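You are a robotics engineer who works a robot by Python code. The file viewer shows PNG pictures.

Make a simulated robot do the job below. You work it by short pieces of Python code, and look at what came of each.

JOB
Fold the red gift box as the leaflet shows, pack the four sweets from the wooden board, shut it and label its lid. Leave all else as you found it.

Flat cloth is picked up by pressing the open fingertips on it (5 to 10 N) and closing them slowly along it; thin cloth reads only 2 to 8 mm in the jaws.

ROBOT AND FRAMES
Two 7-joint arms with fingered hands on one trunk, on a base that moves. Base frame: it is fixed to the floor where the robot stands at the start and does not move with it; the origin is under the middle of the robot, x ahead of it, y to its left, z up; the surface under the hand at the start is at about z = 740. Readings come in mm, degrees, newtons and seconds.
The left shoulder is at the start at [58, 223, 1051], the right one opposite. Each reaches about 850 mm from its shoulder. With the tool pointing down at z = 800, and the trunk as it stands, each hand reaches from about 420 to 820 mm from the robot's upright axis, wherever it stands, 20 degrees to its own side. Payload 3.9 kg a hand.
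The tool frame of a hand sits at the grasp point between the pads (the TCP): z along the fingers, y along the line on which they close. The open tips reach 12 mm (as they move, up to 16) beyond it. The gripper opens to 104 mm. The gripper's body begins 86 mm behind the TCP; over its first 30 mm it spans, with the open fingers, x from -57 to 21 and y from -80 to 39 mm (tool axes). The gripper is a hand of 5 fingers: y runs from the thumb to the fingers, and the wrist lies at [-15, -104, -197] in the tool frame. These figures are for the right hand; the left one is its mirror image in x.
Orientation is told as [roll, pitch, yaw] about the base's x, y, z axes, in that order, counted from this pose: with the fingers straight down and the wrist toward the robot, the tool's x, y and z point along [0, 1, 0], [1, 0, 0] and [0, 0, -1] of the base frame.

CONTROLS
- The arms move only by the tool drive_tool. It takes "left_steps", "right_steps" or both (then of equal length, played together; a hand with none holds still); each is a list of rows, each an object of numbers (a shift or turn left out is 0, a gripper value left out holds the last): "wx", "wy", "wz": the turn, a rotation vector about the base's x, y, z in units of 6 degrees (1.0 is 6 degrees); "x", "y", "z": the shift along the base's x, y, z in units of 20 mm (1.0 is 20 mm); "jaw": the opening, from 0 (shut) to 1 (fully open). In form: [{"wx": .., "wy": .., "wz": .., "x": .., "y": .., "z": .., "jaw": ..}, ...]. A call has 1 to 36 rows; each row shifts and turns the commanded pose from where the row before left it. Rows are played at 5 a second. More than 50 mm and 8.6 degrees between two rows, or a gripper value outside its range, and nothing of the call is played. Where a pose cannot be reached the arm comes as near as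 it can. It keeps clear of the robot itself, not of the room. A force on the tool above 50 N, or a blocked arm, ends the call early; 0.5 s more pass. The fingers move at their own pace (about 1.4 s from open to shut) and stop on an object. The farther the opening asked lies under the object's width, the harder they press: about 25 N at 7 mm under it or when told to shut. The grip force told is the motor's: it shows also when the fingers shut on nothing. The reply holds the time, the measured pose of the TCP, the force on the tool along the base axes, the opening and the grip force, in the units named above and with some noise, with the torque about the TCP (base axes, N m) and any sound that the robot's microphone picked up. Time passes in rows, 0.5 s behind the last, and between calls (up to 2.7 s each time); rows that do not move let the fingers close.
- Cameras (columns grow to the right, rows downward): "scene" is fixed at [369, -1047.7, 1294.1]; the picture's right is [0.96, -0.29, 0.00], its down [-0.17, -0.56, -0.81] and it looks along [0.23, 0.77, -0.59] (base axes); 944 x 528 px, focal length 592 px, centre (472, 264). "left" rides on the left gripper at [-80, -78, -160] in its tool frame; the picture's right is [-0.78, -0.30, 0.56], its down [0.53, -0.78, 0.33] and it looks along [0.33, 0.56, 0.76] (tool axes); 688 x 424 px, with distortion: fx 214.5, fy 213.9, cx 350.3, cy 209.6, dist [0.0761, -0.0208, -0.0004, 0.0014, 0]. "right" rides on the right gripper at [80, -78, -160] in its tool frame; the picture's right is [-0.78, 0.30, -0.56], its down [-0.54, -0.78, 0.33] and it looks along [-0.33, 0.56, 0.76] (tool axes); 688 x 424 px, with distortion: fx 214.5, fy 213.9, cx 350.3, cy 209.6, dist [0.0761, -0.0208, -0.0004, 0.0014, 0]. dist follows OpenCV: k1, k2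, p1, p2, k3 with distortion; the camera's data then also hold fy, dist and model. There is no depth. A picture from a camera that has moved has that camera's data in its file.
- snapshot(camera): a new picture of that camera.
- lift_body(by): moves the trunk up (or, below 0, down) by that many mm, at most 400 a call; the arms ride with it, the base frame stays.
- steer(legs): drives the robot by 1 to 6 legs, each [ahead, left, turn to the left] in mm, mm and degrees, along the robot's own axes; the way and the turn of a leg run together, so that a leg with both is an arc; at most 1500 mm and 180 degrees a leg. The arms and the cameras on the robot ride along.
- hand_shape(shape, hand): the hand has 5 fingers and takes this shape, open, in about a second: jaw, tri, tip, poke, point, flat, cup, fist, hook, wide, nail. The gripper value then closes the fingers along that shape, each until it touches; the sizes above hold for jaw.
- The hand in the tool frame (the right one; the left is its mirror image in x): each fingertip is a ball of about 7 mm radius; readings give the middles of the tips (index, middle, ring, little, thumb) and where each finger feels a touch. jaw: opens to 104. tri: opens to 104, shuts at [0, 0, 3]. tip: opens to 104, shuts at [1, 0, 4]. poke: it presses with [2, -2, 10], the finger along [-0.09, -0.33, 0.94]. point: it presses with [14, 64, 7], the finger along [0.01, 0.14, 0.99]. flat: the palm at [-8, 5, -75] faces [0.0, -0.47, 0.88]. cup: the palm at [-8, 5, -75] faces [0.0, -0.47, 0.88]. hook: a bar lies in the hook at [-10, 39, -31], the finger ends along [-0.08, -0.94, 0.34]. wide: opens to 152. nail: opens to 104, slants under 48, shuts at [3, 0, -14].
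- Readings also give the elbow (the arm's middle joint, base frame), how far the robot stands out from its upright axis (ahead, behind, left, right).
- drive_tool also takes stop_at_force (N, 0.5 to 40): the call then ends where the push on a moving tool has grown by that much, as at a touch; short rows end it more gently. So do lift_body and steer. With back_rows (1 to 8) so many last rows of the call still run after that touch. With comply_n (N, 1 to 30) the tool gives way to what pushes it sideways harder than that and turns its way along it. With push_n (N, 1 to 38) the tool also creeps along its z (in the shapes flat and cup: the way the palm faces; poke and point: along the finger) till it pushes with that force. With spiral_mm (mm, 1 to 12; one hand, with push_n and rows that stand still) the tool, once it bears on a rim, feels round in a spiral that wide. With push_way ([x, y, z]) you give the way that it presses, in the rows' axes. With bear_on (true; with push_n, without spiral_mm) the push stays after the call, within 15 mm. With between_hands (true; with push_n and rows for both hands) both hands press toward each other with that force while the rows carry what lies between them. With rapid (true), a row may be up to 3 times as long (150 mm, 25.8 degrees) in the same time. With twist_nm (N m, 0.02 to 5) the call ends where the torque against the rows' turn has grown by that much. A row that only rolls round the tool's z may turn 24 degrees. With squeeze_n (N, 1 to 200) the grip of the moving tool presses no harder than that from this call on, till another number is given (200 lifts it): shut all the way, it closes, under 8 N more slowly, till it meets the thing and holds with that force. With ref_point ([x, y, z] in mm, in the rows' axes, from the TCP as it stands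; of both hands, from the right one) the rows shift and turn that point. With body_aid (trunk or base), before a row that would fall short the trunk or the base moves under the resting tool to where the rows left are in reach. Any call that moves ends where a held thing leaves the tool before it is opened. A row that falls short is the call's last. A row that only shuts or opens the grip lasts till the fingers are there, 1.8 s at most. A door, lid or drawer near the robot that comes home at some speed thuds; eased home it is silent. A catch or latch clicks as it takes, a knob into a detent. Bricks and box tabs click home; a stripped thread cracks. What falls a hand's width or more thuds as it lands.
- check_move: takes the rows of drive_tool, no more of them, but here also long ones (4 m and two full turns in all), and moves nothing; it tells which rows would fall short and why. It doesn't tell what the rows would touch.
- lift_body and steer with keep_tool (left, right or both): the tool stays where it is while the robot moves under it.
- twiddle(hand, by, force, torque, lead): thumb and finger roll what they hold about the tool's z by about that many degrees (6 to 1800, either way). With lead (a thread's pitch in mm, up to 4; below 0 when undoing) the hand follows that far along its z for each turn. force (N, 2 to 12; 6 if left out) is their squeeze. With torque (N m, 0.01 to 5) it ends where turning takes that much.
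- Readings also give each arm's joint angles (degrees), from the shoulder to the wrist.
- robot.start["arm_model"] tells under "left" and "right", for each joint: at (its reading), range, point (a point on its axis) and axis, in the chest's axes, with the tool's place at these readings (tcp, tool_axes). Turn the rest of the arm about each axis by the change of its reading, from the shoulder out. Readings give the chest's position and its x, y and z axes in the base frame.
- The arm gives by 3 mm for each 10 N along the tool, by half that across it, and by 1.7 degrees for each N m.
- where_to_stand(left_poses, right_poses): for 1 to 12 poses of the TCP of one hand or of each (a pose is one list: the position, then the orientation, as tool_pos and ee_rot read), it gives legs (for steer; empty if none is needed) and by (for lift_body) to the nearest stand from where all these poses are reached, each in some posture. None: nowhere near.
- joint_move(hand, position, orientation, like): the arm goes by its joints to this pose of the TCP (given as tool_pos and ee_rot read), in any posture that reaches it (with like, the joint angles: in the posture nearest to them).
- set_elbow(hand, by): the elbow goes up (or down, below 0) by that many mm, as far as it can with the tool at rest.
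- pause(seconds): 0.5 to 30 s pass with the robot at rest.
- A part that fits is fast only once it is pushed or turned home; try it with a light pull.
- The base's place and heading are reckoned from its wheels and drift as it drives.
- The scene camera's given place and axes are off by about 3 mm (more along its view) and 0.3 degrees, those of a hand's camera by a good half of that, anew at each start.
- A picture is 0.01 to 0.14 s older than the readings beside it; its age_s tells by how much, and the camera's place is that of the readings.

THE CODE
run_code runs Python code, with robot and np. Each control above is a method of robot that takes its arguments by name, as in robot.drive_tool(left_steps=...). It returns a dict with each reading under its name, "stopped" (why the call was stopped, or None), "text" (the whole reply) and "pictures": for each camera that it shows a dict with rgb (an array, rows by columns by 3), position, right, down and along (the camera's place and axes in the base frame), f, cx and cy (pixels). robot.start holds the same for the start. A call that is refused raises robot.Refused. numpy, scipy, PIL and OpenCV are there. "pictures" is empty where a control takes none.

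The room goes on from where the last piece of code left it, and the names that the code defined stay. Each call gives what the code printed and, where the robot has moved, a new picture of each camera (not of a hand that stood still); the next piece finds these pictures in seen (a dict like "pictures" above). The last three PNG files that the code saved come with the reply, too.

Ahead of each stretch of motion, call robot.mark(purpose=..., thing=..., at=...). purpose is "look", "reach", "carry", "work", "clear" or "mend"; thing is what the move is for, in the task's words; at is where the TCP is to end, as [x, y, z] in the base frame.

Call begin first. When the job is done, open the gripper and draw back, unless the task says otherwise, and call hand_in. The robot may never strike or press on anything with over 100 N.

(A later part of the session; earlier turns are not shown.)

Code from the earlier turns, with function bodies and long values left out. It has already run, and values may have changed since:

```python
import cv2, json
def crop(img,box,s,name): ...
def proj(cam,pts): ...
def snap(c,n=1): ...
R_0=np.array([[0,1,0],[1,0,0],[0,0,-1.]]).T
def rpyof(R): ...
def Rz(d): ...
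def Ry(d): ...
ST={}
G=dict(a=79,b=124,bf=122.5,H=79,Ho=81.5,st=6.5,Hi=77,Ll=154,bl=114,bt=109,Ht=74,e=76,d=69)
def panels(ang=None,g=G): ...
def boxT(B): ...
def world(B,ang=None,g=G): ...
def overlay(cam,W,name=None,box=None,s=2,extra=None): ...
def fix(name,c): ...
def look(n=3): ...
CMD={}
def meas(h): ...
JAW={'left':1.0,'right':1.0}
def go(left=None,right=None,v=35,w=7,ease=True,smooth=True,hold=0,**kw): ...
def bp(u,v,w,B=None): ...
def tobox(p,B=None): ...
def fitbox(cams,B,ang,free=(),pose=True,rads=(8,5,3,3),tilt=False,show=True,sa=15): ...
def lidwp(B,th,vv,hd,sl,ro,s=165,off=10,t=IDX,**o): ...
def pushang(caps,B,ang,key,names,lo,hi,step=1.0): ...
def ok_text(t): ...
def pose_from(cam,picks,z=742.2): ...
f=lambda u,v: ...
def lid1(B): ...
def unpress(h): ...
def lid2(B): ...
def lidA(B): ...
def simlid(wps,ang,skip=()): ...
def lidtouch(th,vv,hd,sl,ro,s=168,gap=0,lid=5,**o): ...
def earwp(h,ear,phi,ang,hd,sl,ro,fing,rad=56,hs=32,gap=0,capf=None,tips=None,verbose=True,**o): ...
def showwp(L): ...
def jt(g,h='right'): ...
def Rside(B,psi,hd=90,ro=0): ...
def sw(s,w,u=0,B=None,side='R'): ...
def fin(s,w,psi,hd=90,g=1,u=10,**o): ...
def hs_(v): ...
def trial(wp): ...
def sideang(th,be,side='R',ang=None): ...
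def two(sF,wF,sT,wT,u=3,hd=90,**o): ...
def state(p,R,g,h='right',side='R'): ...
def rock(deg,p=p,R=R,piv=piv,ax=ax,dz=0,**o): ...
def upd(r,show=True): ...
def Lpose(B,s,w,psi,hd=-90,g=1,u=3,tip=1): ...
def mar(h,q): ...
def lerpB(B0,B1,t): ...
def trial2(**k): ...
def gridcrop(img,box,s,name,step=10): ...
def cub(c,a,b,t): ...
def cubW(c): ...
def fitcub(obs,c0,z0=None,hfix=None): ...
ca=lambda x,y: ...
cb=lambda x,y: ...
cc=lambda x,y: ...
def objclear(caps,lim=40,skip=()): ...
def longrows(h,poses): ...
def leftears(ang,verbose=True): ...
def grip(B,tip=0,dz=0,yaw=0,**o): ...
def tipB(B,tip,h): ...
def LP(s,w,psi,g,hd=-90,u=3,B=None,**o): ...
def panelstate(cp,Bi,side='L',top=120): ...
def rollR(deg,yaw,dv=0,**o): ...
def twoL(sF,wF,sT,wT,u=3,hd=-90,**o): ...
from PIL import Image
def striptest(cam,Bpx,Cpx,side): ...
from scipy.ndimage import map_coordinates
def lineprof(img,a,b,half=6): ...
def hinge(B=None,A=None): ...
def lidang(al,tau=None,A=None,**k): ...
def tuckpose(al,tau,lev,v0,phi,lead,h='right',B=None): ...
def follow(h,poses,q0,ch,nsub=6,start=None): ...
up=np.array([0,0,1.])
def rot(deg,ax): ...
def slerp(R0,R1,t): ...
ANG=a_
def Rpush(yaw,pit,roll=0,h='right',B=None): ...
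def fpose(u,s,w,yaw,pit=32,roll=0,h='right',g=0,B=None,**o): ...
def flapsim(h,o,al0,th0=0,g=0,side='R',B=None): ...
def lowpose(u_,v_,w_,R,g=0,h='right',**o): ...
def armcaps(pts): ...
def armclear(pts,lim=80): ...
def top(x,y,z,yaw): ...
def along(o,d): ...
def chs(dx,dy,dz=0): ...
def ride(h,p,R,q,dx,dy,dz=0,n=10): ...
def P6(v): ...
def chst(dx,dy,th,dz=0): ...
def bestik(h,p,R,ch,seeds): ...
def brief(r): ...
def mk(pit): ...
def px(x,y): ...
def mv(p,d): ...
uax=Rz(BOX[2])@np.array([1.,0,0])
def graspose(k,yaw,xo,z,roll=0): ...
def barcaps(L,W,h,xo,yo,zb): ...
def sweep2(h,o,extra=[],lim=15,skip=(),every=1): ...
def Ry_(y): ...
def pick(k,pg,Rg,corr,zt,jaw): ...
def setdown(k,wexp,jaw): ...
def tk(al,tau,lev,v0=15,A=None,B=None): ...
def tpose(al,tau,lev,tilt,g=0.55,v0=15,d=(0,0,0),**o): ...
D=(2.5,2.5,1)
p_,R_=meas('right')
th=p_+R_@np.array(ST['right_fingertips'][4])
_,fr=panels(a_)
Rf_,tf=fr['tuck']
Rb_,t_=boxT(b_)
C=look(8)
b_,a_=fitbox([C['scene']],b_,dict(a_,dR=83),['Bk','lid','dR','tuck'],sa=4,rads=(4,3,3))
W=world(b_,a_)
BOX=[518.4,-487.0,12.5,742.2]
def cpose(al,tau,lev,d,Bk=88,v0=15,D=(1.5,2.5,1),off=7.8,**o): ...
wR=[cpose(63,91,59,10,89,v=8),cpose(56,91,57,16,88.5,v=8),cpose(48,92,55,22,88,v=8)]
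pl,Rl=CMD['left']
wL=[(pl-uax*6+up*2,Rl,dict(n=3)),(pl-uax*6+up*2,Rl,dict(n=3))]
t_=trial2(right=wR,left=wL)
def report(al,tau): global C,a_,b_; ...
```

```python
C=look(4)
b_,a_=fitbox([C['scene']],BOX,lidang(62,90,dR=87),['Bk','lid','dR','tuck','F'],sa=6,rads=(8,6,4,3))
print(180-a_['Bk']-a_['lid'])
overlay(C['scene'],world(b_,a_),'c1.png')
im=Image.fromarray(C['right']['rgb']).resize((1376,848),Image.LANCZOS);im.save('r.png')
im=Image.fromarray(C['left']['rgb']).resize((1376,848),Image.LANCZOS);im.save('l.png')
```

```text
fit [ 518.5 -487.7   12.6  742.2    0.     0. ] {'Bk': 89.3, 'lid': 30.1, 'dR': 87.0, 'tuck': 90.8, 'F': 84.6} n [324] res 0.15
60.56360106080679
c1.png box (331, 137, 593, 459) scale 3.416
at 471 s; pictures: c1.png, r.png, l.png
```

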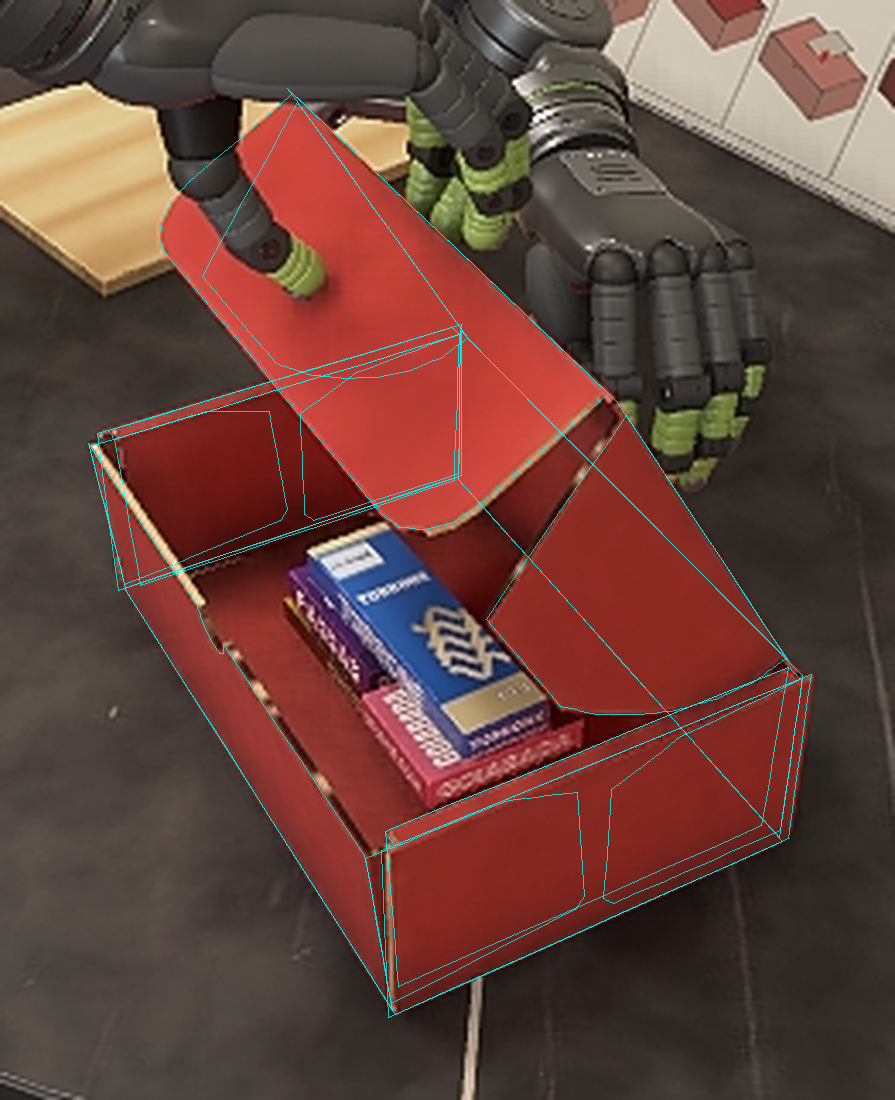

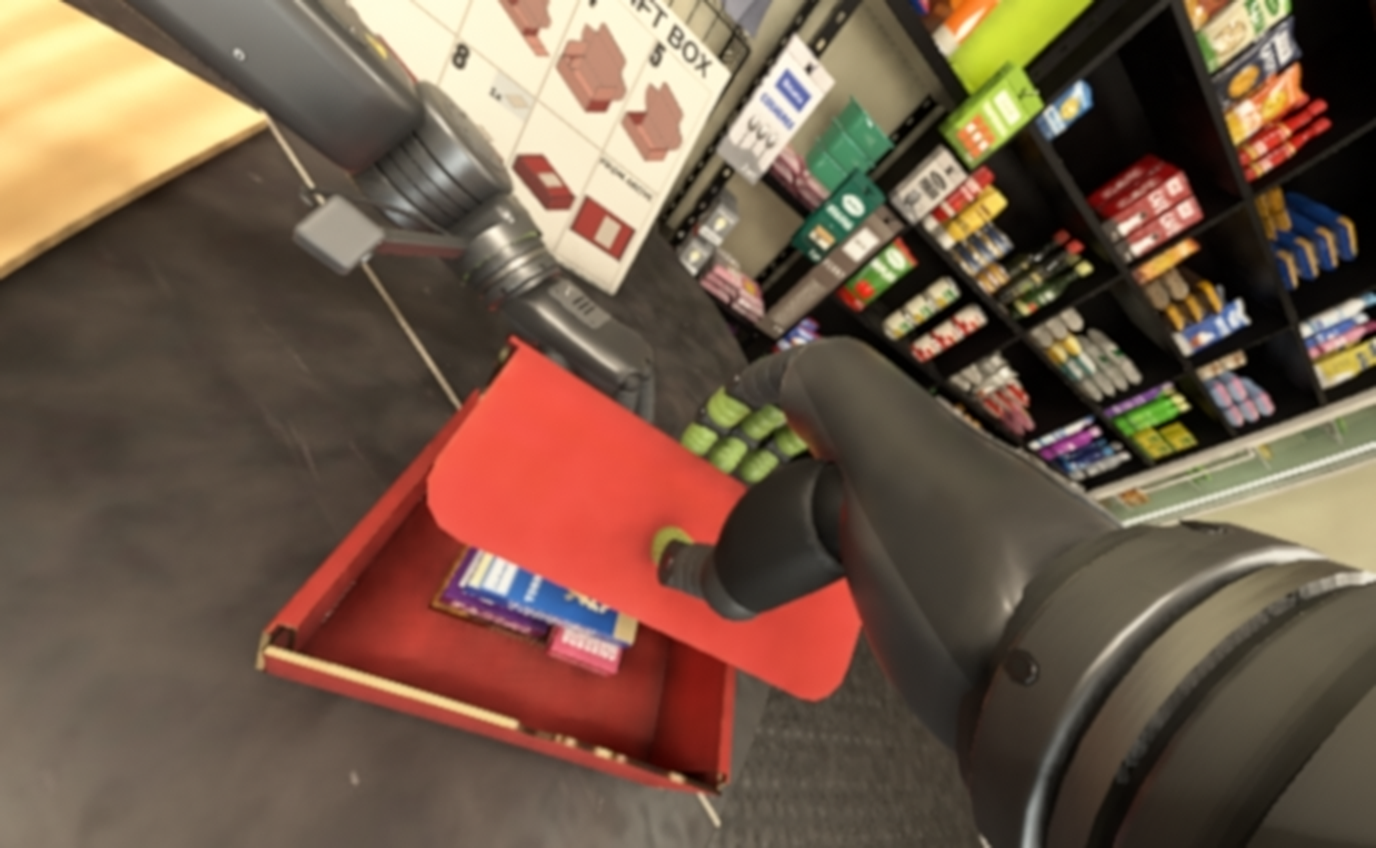

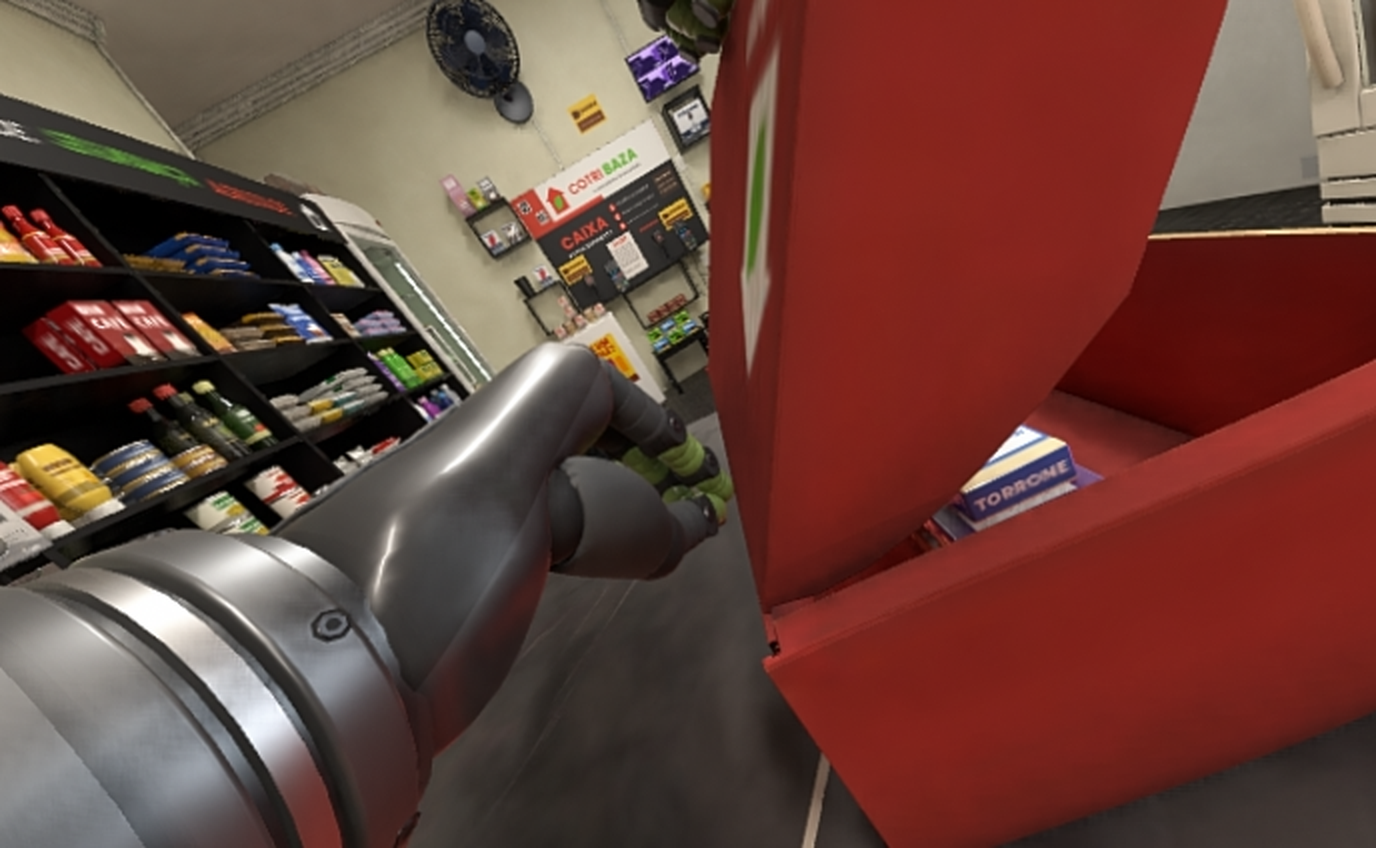

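```python
cs=fix('scene',snap('scene',16))
crop(cs['rgb'],(465,245,585,385),9,'c1.png')
g=cs['rgb'].astype(float)[310:370,490:580]
g=np.clip((g-np.array([50,10,10]))*np.array([2.2,4,4]),0,255).astype(np.uint8)
Image.fromarray(g).resize((90*15,60*15),Image.BICUBIC).save('c2.png')
r=robot.pause.__doc__
print({k:ST[k] for k in ST if 'touch' in k or 'force' in k or 'finger' in k})
P_,fr=panels(a_);print(P_['dR'].round(1));print(P_['iR'].round(1),P_['lid'].round(1))
```

```text
{'left_wrist_force': [0.4, 0.0, -0.4], 'left_finger_gap': 0.2, 'left_finger_force': 12.4, 'left_fingertips': [[-6.3, 3.6, 4.3], [11.7, 1.7, 3.5], [27.3, 4.3, 1.8], [43.3, 4.6, -13.2], [-0.4, -3.3, 2.5]], 'right_wrist_force': [1.0, 1.0, 4.0], 'right_finger_gap': 46.9, 'right_finger_force': 9.9, 'right_fingertips': [[6.9, 34.3, 3.1], [-11.1, 34.2, 4.3], [-27.8, 35.4, -0.2], [-42.8, 33.1, -12.3], [0.9, -23.2, 2.0]], 'left_touch': [[-5.5, 17.2, 3.3], [12.1, 16.1, 3.4], [27.6, 15.6, 0.8], None, [0.6, -18.9, 2.7]], 'left_mean force': [-0.05, -0.14, 0.21], 'right_mean force': [0.12, -0.05, -0.05], 'right_touch': [[5.4, 28.2, 5.6], [-11.0, 28.7, 5.0], None, None, [3.6, -26.4, 10.8]]}
[[  78.3 -112.5   80.7]
 [  64.7 -113.2   76.4]
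 [  48.6 -114.    76.5]
 [  31.9 -114.6   79.7]
 [  15.9 -115.2   85.6]
 [  -0.1 -115.7   93.8]
 [ -14.1 -116.1  104.3]
 [ -41.1 -116.1  152.2]
 [   7.1 -112.5  207. ]]
[[ -76.5 -116.2   80.4]
 [ -73.5 -116.2    4.4]
 [  73.5 -116.2    4.4]
 [  76.5 -116.2   80.4]] [[  79.3 -112.5   78.9]
 [   3.5 -112.5  213.3]
 [   3.5  112.5  213.3]
 [  79.3  112.5   78.9]]
at 471 s; pictures: c1.png, c2.png
```

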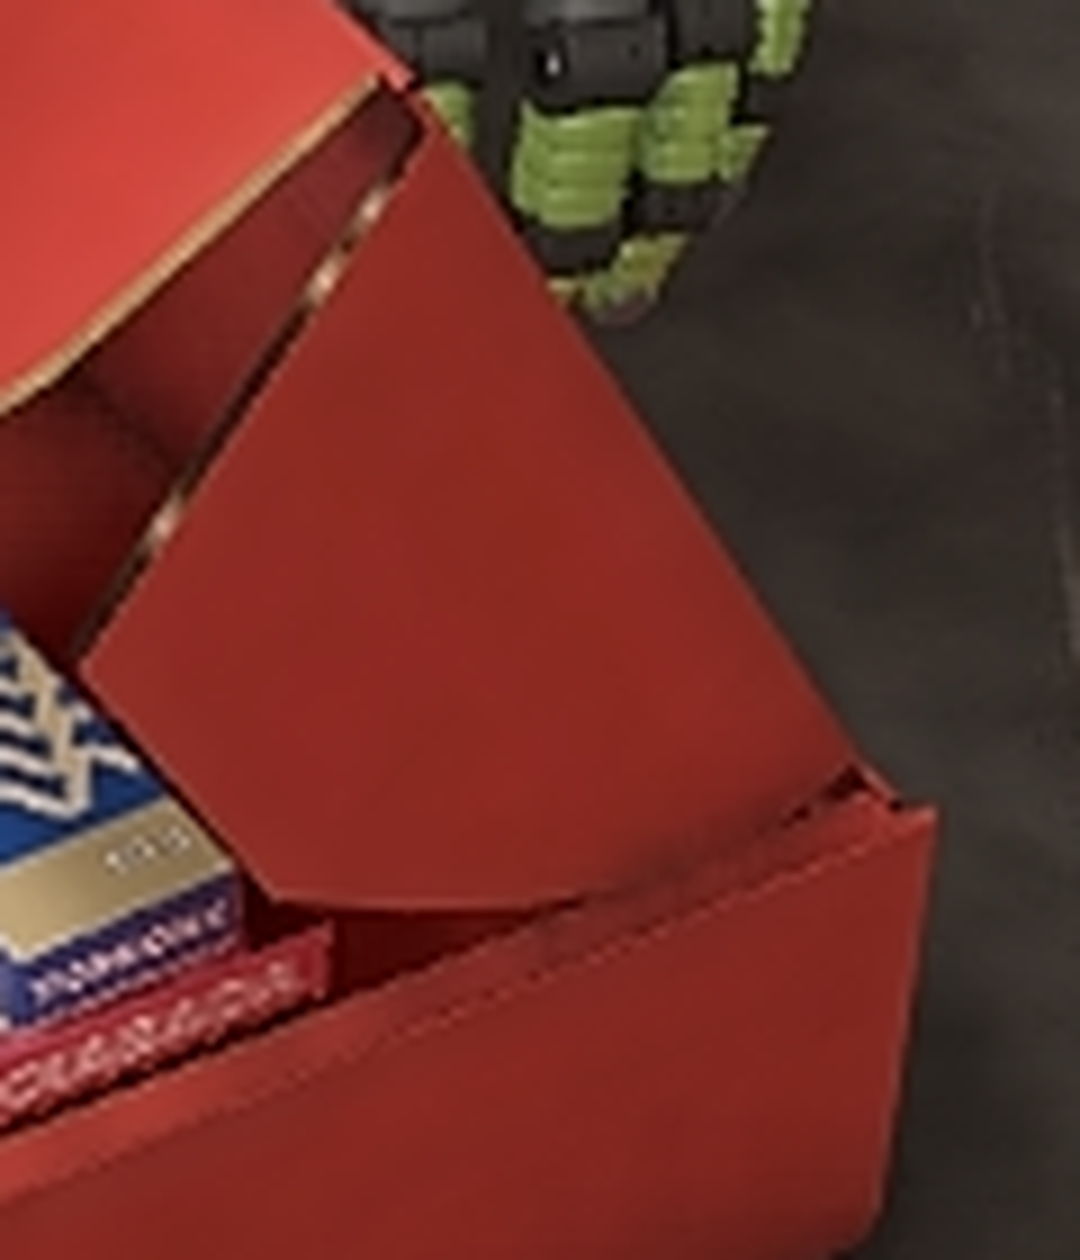

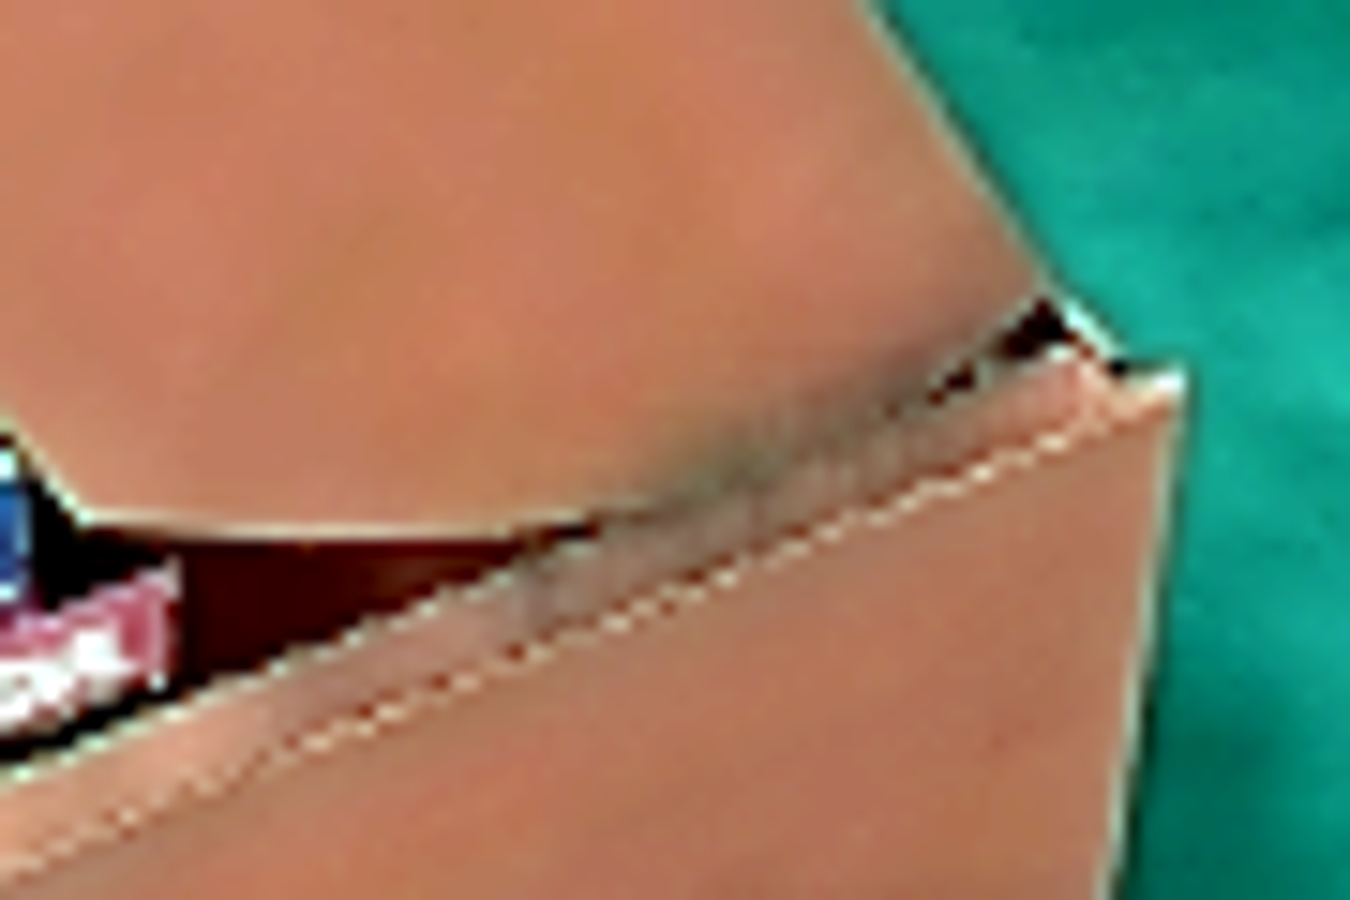

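```python
r=upd(robot.pause(seconds=1.0));print(r['text'])
cs=fix('scene',snap('scene',16))
for d0 in(80,84,88,92):
    b_,a_=fitbox([cs],BOX,lidang(60.5,91,dR=d0),['Bk','lid','dR','tuck','F','oR'],sa=8,rads=(4,3,2,2))
W=world(b_,a_)
overlay(cs,{k:W[k] for k in('dR','sR','lid')},'c1.png',box=(470,290,580,375),s=12)
```

```text
t 471.8 stopped: None
  left [610.2, -443.4, 801.4] [-11.4, -36.7, -79.6] F [-0.9, 0.2, 0.7] M [0.01, -0.02, 0.0] gap 0.2 12.1 q [97, 23, -121, 57, 23, 44, 75]
  right [500.9, -476.1, 947.9] [-0.1, -15.2, 12.3] F [-0.6, -1.1, 1.4] M [-0.01, 0.07, -0.01] gap 52.5 0.0 q [130, 35, -114, 116, 58, -47, 75]
  > left_mean force: [-0.26, -0.26, -0.29]
  > right_mean force: [-0.39, -0.03, 2.7]
  > right_touch: [-, -, -, -, [3.3, -39.5, 11.1]]
time: 471.8
left_tool_pos: [610.2, -443.4, 801.4]
left_ee_rot: [-11.4, -36.7, -79.6]
left_wrist_force: [-0.9, 0.2, 0.7]
left_mean force: [-0.26, -0.26, -0.29]
left_moment: [0.01, -0.02, 0.0]
left_finger_gap: 0.2
left_finger_force: 12.1
left_shape: jaw
left_fingertips: [[-6.3, 3.6, 4.3], [11.7, 1.7, 3.5], [27.3, 4.3, 1.8], [43.3, 4.6, -13.2], [-0.4, -3.3, 2.5]]
left_joint angles: [97.1, 23.4, -121.0, 57.0, 23.0, 44.0, 75.3]
left_elbow: [415.4, -67.5, 1029.1]
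right_tool_pos: [500.9, -476.1, 947.9]
right_ee_rot: [-0.1, -15.2, 12.3]
right_wrist_force: [-0.6, -1.1, 1.4]
right_mean force: [-0.39, -0.03, 2.7]
right_moment: [-0.01, 0.07, -0.01]
right_finger_gap: 52.5
right_finger_force: 0.0
right_shape: jaw
right_fingertips: [[6.7, 32.3, 2.4], [-10.9, 33.7, 4.0], [-27.8, 34.4, 0.0], [-42.6, 35.7, -13.2], [-0.3, -35.2, 3.1]]
right_touch: [-, -, -, -, [3.3, -39.5, 11.1]]
right_joint angles: [129.8, 34.7, -114.4, 115.8, 57.7, -47.3, 75.0]
right_elbow: [188.5, -765.8, 1187.9]
trunk travel left (down, up): [-176.0, 215.0]
robot x, y, heading: [-18.5, -315.2, -13.2]
stands out: [703.0, 423.0, 416.0, 468.0]
chest position: [4.7, -319.0, 1058.2]
chest axes: [[0.96, -0.2247, -0.1671], [0.228, 0.9737, 0.0], [0.1627, -0.0381, 0.9859]]
fit [ 518.4 -487.6   12.5  742.2    0.     0. ] {'Bk': 89.2, 'lid': 32.4, 'dR': 80.0, 'tuck': 85.9, 'F': 84.8, 'oR': 88.3} n [308] res 0.06
fit [ 518.4 -487.6   12.5  742.2    0.     0. ] {'Bk': 89.2, 'lid': 32.4, 'dR': 84.0, 'tuck': 85.9, 'F': 84.8, 'oR': 88.3} n [308] res 0.06
fit [ 518.4 -487.6   12.5  742.2    0.     0. ] {'Bk': 89.2, 'lid': 32.4, 'dR': 88.0, 'tuck': 85.9, 'F': 84.8, 'oR': 88.3} n [308] res 0.06
fit [ 518.4 -487.6   12.5  742.2    0.     0. ] {'Bk': 89.2, 'lid': 32.4, 'dR': 92.0, 'tuck': 85.9, 'F': 84.8, 'oR': 88.3} n [308] res 0.06
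c1.png box (470, 290, 580, 375) scale 12
at 472 s; pictures: scene, right, c1.png
```

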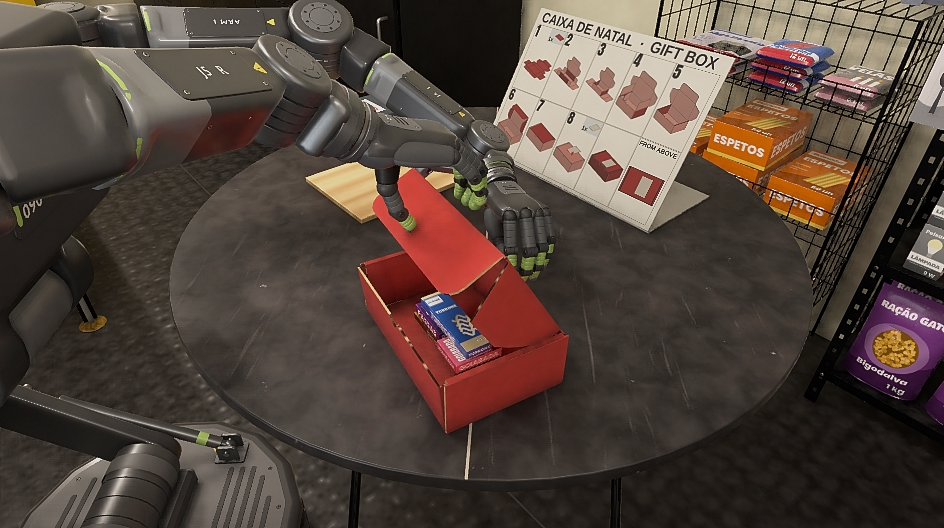

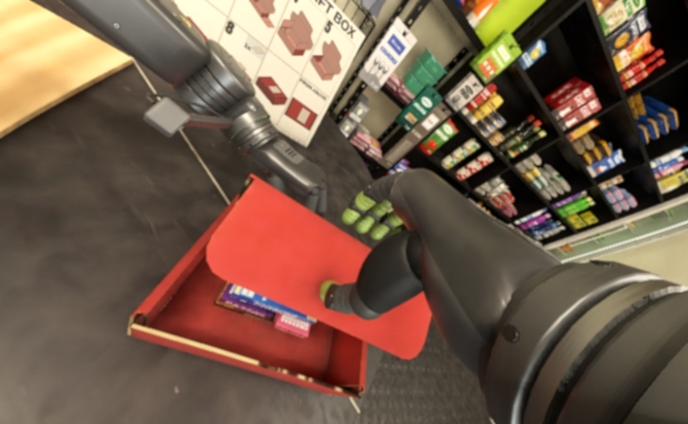

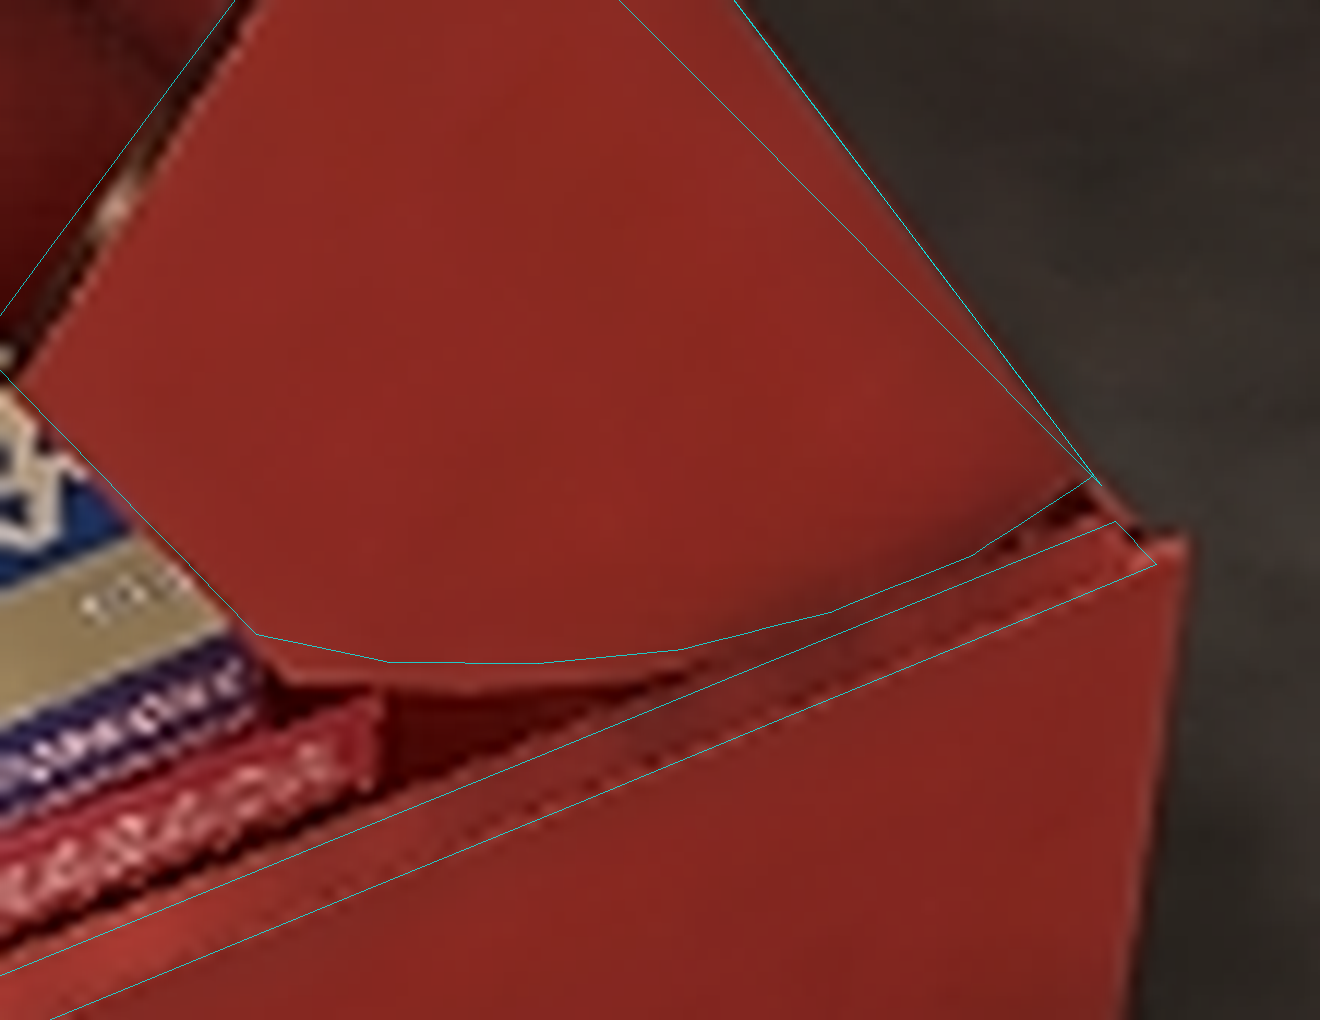

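```python
for d0 in(78,81,84,87,90,93):
    W=world(b_,dict(a_,dR=d0));print(d0,proj(cs,W['dR'][[6,7]]).round(1).tolist(),tobox(W['dR'][6]).round(1))
print('seen',(np.array([[290,683],[20,388]])/12+[470,290]).round(1))
W=world(b_,dict(a_,dR=86))
overlay(cs,{k:W[k] for k in('dR','sR','lid')},'c1.png',box=(460,245,580,375),s=8)
```

```text
78 [[500.4, 351.6], [477.3, 327.7]] [ -13.7 -127.5  100.8]
81 [[498.2, 349.9], [475.0, 326.0]] [ -14.2 -123.9  100.4]
84 [[496.2, 348.1], [472.9, 324.2]] [ -14.6 -120.3  100.2]
87 [[494.3, 346.3], [471.0, 322.3]] [ -14.9 -116.7  100. ]
90 [[492.5, 344.3], [469.2, 320.3]] [ -15.  -113.1  100. ]
93 [[490.8, 342.2], [467.5, 318.1]] [ -14.9 -109.5  100. ]
seen [[494.2 346.9]
 [471.7 322.3]]
c1.png box (460, 245, 580, 375) scale 8
at 472 s; pictures: c1.png
```

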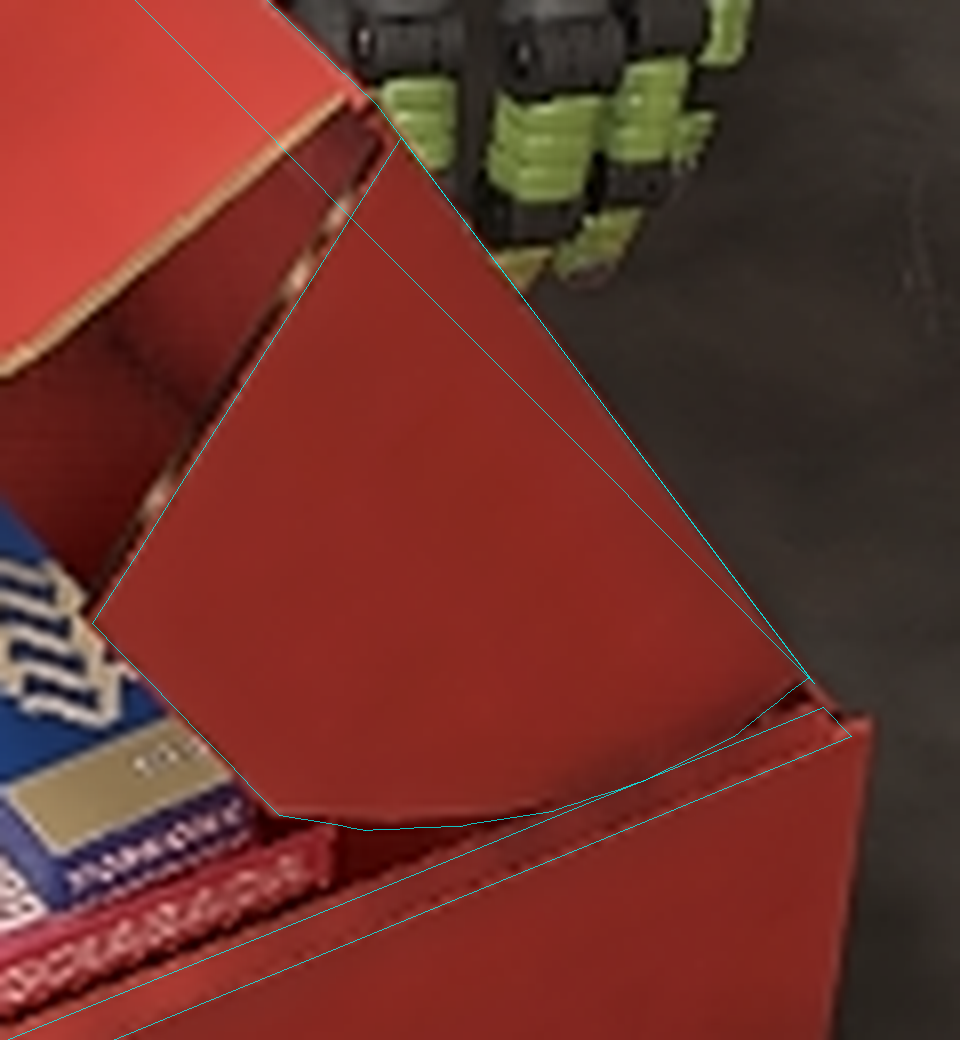

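```python
ANG.update(Bk=89.2,F=84.7,dR=86.5);BOX=[518.4,-487.6,12.5,742.2]
report(58.4,86)
print(meas('right')[0],CMD['right'][0],JAW)
for k in [(58.4,86,55,22),(48,92,55,22),(38,95,50,30),(32,98,47,38),(27,101,46,45),(21,100,45,48)]:
    p,R,o=cpose(*k,Bk=89.2,v0=15);print(k,p.round(1),np.round(rpyof(R),1),o)
for al in (32,30,28,27,26,25,24,22,20):
    print(al,[ (tau,panels(lidang(al,tau))[0]['tuck'][5][[0,2]].round(1).tolist()) for tau in(90,95,100,105)])
print(panels(ANG)[0]['F'].round(1))
```

```text
fit [ 518.5 -487.7   12.5  742.2    0.     0. ] {'Bk': 89.1, 'lid': 32.5, 'dR': 87.0, 'tuck': 85.6, 'F': 84.6} n [325] res 0.13
c1.png box (331, 140, 593, 459) scale 3.448
al 58.4 thumb on tuck [49.1 15.  -6.3] middle on lid [144.    4.1 -17.3]
tuck tip [-65.7 -85.  177.2] front top [-85.8 120.8  78.6]
[ 500.9 -476.1  947.9] [ 500.6 -474.9  949.6] {'left': 0.0, 'right': 0.51853}
(58.4, 86, 55, 22) [ 498.3 -474.1  940.2] [ 0.  -4.4 12.5] {'jaw': 0.5349501133176701}
(48, 92, 55, 22) [ 480.3 -478.1  918.2] [ -0.  -19.4  12.5] {'jaw': 0.5185293149574962}
(38, 95, 50, 30) [ 471.5 -480.1  895.3] [  0.  -23.5  12.5] {'jaw': 0.50179635216755}
(32, 98, 47, 38) [ 470.  -480.4  880.4] [  0.  -24.   12.5] {'jaw': 0.5084536997403645}
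(27, 101, 46, 45) [ 470.  -480.4  867.6] [ -0.  -25.4  12.5] {'jaw': 0.5281222994583445}
(21, 100, 45, 48) [ 467.3 -481.   854.2] [  0.  -28.4  12.5] {'jaw': 0.545830253524778}
32 [(90, [-89.8, 99.2]), (95, [-84.3, 96.1]), (100, [-78.6, 93.5]), (105, [-72.6, 91.4])]
30 [(90, [-90.4, 93.3]), (95, [-84.8, 90.4]), (100, [-79.0, 88.0]), (105, [-72.9, 86.1])]
28 [(90, [-90.8, 87.4]), (95, [-85.1, 84.6]), (100, [-79.2, 82.4]), (105, [-73.1, 80.7])]
27 [(90, [-91.0, 84.4]), (95, [-85.2, 81.8]), (100, [-79.2, 79.7]), (105, [-73.1, 78.1])]
26 [(90, [-91.0, 81.4]), (95, [-85.2, 78.9]), (100, [-79.2, 76.9]), (105, [-73.1, 75.4])]
25 [(90, [-91.0, 78.4]), (95, [-85.2, 76.0]), (100, [-79.2, 74.1]), (105, [-73.0, 72.7])]
24 [(90, [-91.0, 75.5]), (95, [-85.1, 73.1]), (100, [-79.1, 71.3]), (105, [-72.9, 70.1])]
22 [(90, [-90.8, 69.5]), (95, [-84.8, 67.4]), (100, [-78.7, 65.8]), (105, [-72.5, 64.8])]
20 [(90, [-90.3, 63.6]), (95, [-84.3, 61.7]), (100, [-78.1, 60.3]), (105, [-71.9, 59.5])]
[[ -78.3  120.8    0. ]
 [ -85.6  120.8   78.6]
 [ -85.6   11.5   78.6]
 [ -85.1    9.5   72.6]
 [ -84.7    4.    68.1]
 [ -84.7   -4.    68.1]
 [ -85.1   -9.5   72.6]
 [ -85.6  -11.5   78.6]
 [ -85.6 -120.8   78.6]
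 [ -78.3 -120.8    0. ]]
at 472 s; pictures: c1.png
```

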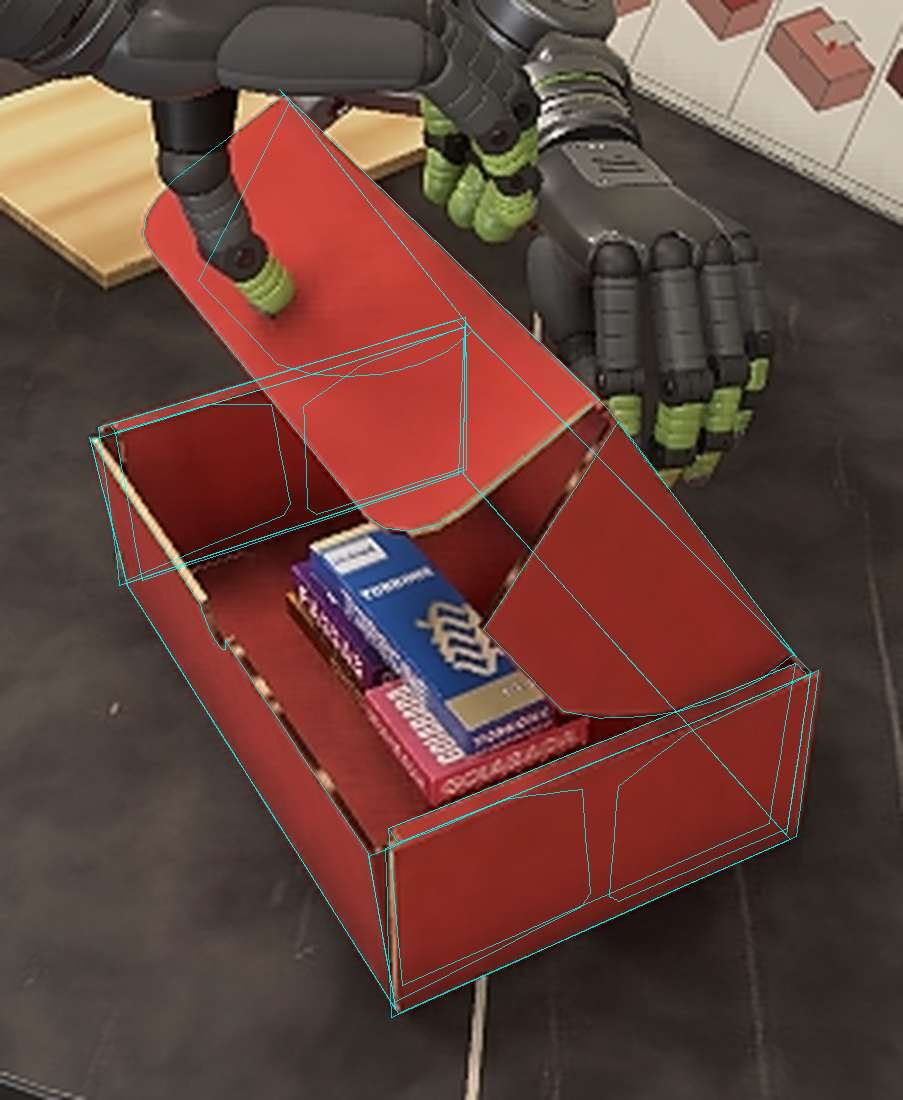

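```python
ks=[(52,89,50,18),(45,93,50,24),(36,97,49,32)]
wp=[cpose(*k,Bk=89.2,v0=15,v=22,w=5) for k in ks]
trial2(right=wp)
```

```text
at 472 s; pictures: scene
```

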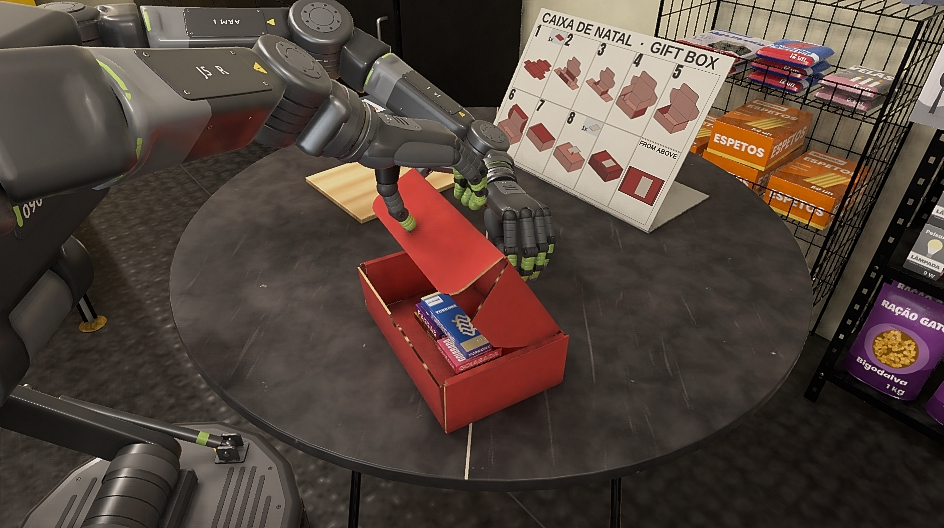

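```python
ks=[(52,89,50,18),(45,93,50,24),(36,97,49,32)]
wp=[cpose(*k,Bk=89.2,v0=15,v=8,w=4) for k in ks]
for w_ in wp: print(w_[0].round(1),np.round(rpyof(w_[1]),1),w_[2])
print(trial2(right=wp))
```

```text
[ 487.2 -476.6  930.4] [  0.  -14.5  12.5] {'v': 8, 'w': 4, 'jaw': 0.46660042841302507}
[ 478.3 -478.6  912.8] [  0.  -19.7  12.5] {'v': 8, 'w': 4, 'jaw': 0.48123206820311143}
[ 470.8 -480.2  890.2] [  0.  -24.8  12.5] {'v': 8, 'w': 4, 'jaw': 0.4960057086399027}
10 rows: every row is in reach
at 472 s; pictures: scene
```

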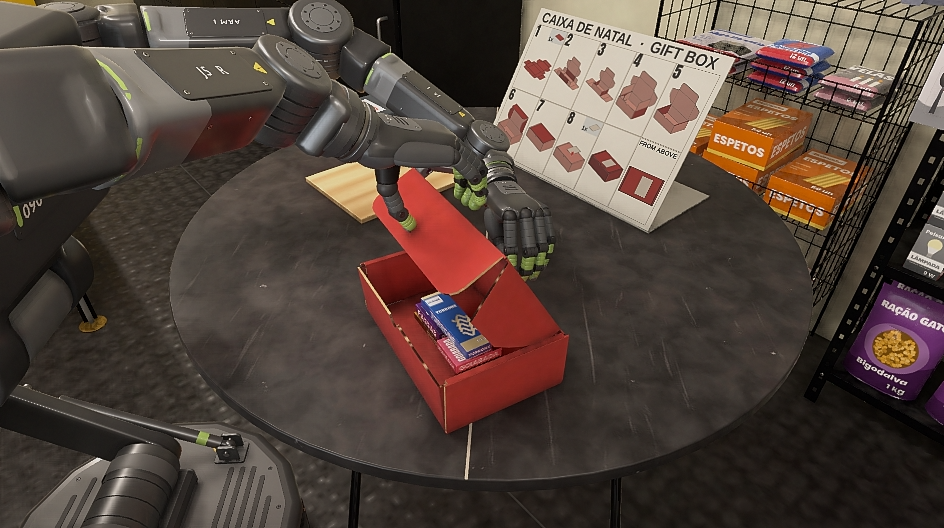

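```python
from scipy.optimize import brentq
def cfix(al,tau,lev,g=0.5185,gapf=0,**k):
    d=brentq(lambda d:cpose(al,tau,lev,d,Bk=89.2)[2]['jaw']-g,0,70)
    p,R,o=cpose(al,tau,lev,d,Bk=89.2,**k);o.pop('jaw');return (p,R,o),d
ks=[(52,89,50),(45,93,50),(36,97,49)]
wp=[]
for k in ks:
    w_,d=cfix(*k,v=7,w=4);wp.append(w_);print(k,round(d,1),w_[0].round(1),np.round(rpyof(w_[1]),1))
print(trial2(right=wp))
robot.mark(purpose='work',thing='lid of the gift box',at=[float(x) for x in wp[-1][0]])
r=go(right=wp,stop_at_force=12)
report(36,97)
```

```text
(52, 89, 50) 29.1 [ 491.  -475.7  926. ] [ 0.  -6.  12.5]
(45, 93, 50) 31.8 [ 481.4 -477.9  910. ] [  0.  -13.8  12.5]
(36, 97, 49) 36.4 [ 472.8 -479.8  888.9] [  0.  -21.6  12.5]
11 rows: every row is in reach
t 475.2 stopped: None
  left [609.7, -443.7, 801.9] [-11.2, -36.7, -79.5] F [-0.1, -0.7, 1.1] M [0.02, 0.03, 0.0] gap 0.2 12.0 q [96, 23, -121, 56, 23, 44, 75]
  right [471.6, -481.4, 886.3] [0.4, -21.6, 12.6] F [-1.3, -0.8, 2.6] M [0.03, 0.05, 0.02] gap 54.8 0.1 q [118, 40, -116, 126, 28, -52, 91]
  > right_touch: [[5.8, 29.1, 8.0], [-11.1, 28.8, 6.9], -, -, [1.3, -31.8, 8.9]]
   right rows 11 off [-1.2 -1.6 -2.6] 0.4
fit [ 520.9 -486.9   12.   742.2    0.     0. ] {'Bk': 89.2, 'lid': 48.3, 'dR': 87.0, 'tuck': 99.7, 'F': 84.8} n [264] res 0.09
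c1.png box (334, 165, 594, 458) scale 3.754
al 42.5 thumb on tuck [70.4 16.8 -7.2] middle on lid [118.5   5.7   8.4]
tuck tip [-73.6 -85.  122.3] front top [-85.6 120.8  78.6]
at 475 s; pictures: scene, right, c1.png
```

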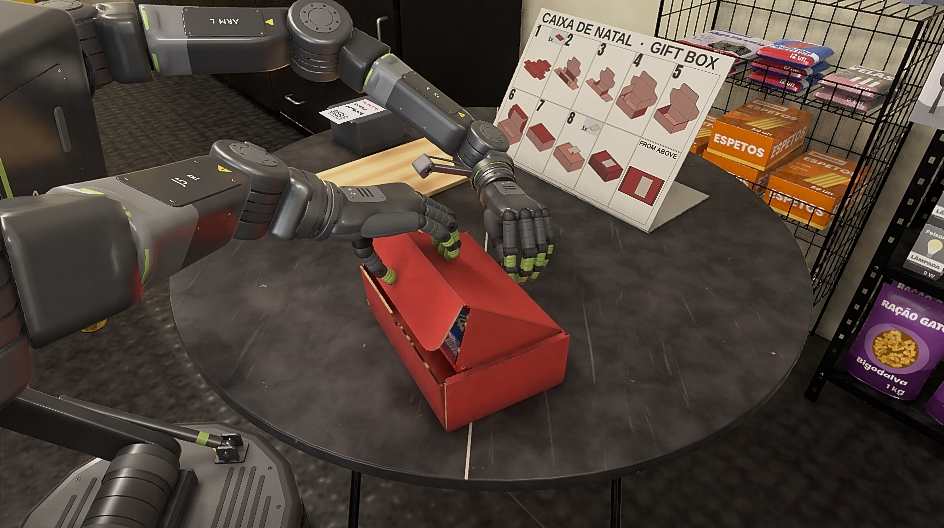

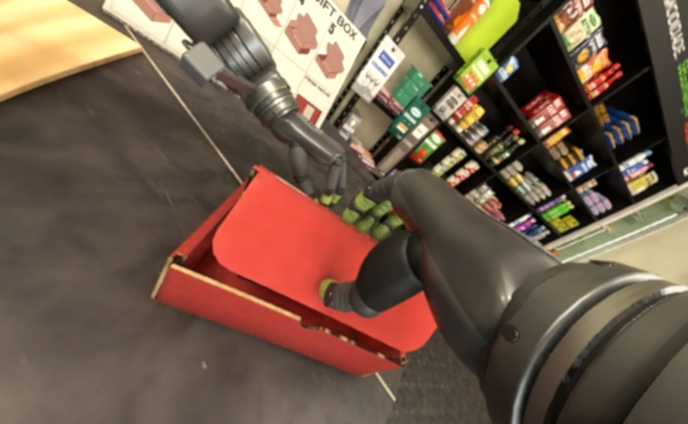

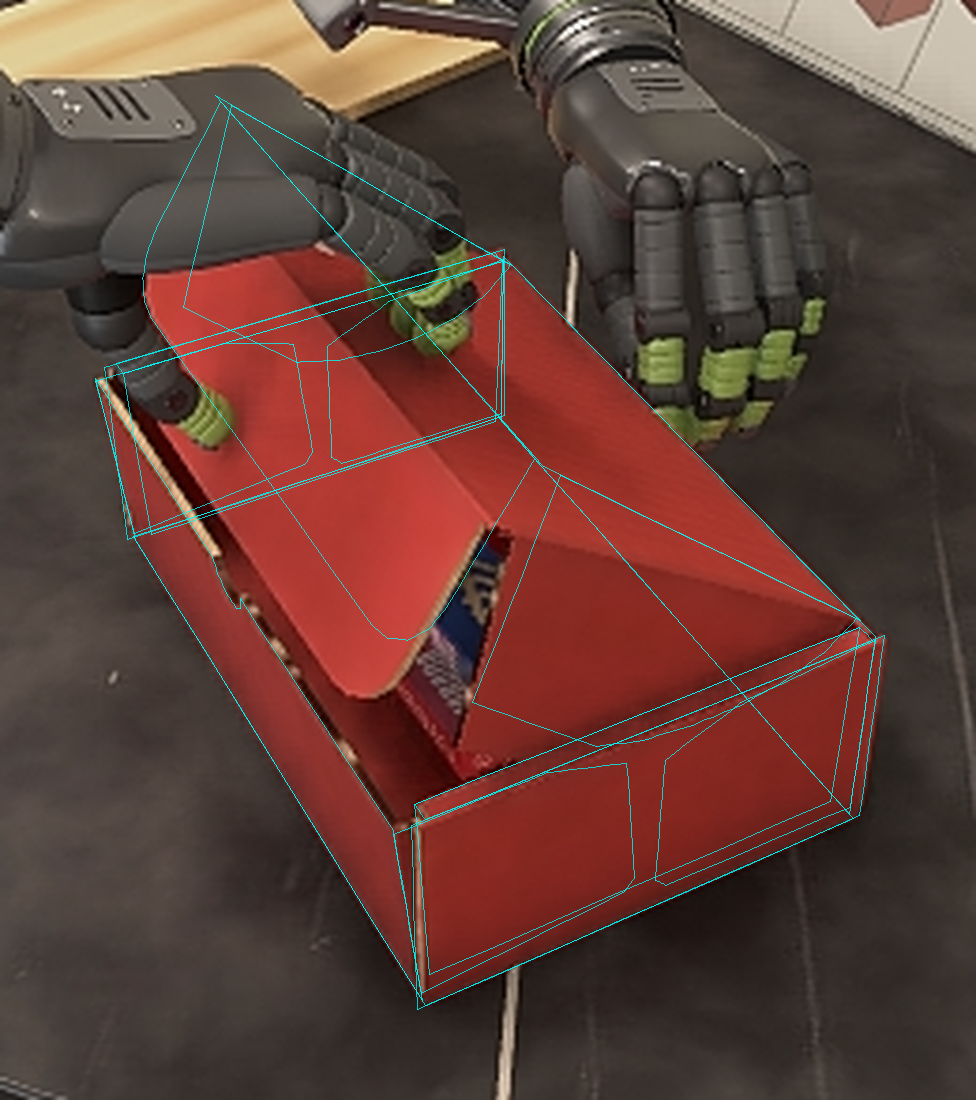

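```python
def edgescore(cam,pts):
    if 'gr' not in cam:
        g=cv2.GaussianBlur(cam['rgb'][...,0].astype(np.float32),(0,0),0.8);cam['gr']=(cv2.Sobel(g,cv2.CV_32F,1,0)/8,cv2.Sobel(g,cv2.CV_32F,0,1)/8)
    uv=proj(cam,pts);t=np.diff(uv,axis=0);m=(uv[1:]+uv[:-1])/2;t/=np.linalg.norm(t,axis=1)[:,None]+1e-9
    gx=map_coordinates(cam['gr'][0],[m[:,1]-.5,m[:,0]-.5],order=1);gy=map_coordinates(cam['gr'][1],[m[:,1]-.5,m[:,0]-.5],order=1)
    return np.minimum(np.abs(gx*t[:,1]-gy*t[:,0]),25).mean()
def densify(P,n=8): return np.vstack([np.linspace(P[i],P[i+1],n,endpoint=False) for i in range(len(P)-1)]+[P[-1:]])
def lidfit(cams,B,als,taus,A=None):
    best=[]
    for al in als:
        for tau in taus:
            W=world(B,lidang(al,tau,A=A));T_=W['tuck'];s=0
            for c in cams: s+=edgescore(c,densify(T_[:2],14))+edgescore(c,densify(T_[1:6],3))+edgescore(c,densify(T_[5:7],30))+edgescore(c,densify(T_[6:],3))*.5+edgescore(c,densify(W['lid'][[0,1,2]],20))*2
            best.append((s,al,tau))
    best.sort(reverse=True);return best[0]
B1=list(b_)
for cams in([C['scene']],[C['right']]):
    print(lidfit(cams,B1,np.arange(30,42,.5),np.arange(88,106,1)))
s,al,tau=lidfit([C['scene']],B1,np.arange(30,42,.25),np.arange(88,106,.5))
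a_=lidang(al,tau);overlay(C['scene'],world(B1,a_),'c1.png');overlay(C['right'],world(B1,a_),'c2.png')
def contacts(b_,a_):
    p_,R_=meas('right');P_,fr=panels(a_);Rb_,t_=boxT(b_);tp=[Rb_.T@(p_+R_@np.array(t)-t_) for t in ST['right_fingertips']]
    print('thumb on tuck',(fr['tuck'][0].T@(tp[4]-fr['tuck'][1])).round(1),'middle on lid',(fr['lid'][0].T@(tp[1]-fr['lid'][1])).round(1),'thumb box',tp[4].round(1));print('tuck tip',P_['tuck'][5].round(1),'front top',P_['F'][1].round(1))
contacts(B1,a_)
```

```text
(np.float64(89.77888368365615), np.float64(34.5), np.int64(92))
(np.float64(72.60421151048843), np.float64(33.5), np.int64(94))
c1.png box (334, 179, 594, 458) scale 3.943
c2.png box (128, 139, 485, 404) scale 3.922
thumb on tuck [49.6 16.8 -5.2] middle on lid [118.6   5.7  -7.7] thumb box [-78.5  16.8 128. ]
tuck tip [-86.6 -85.  105.9] front top [-85.6 120.8  78.6]
at 475 s; pictures: c1.png, c2.png
```

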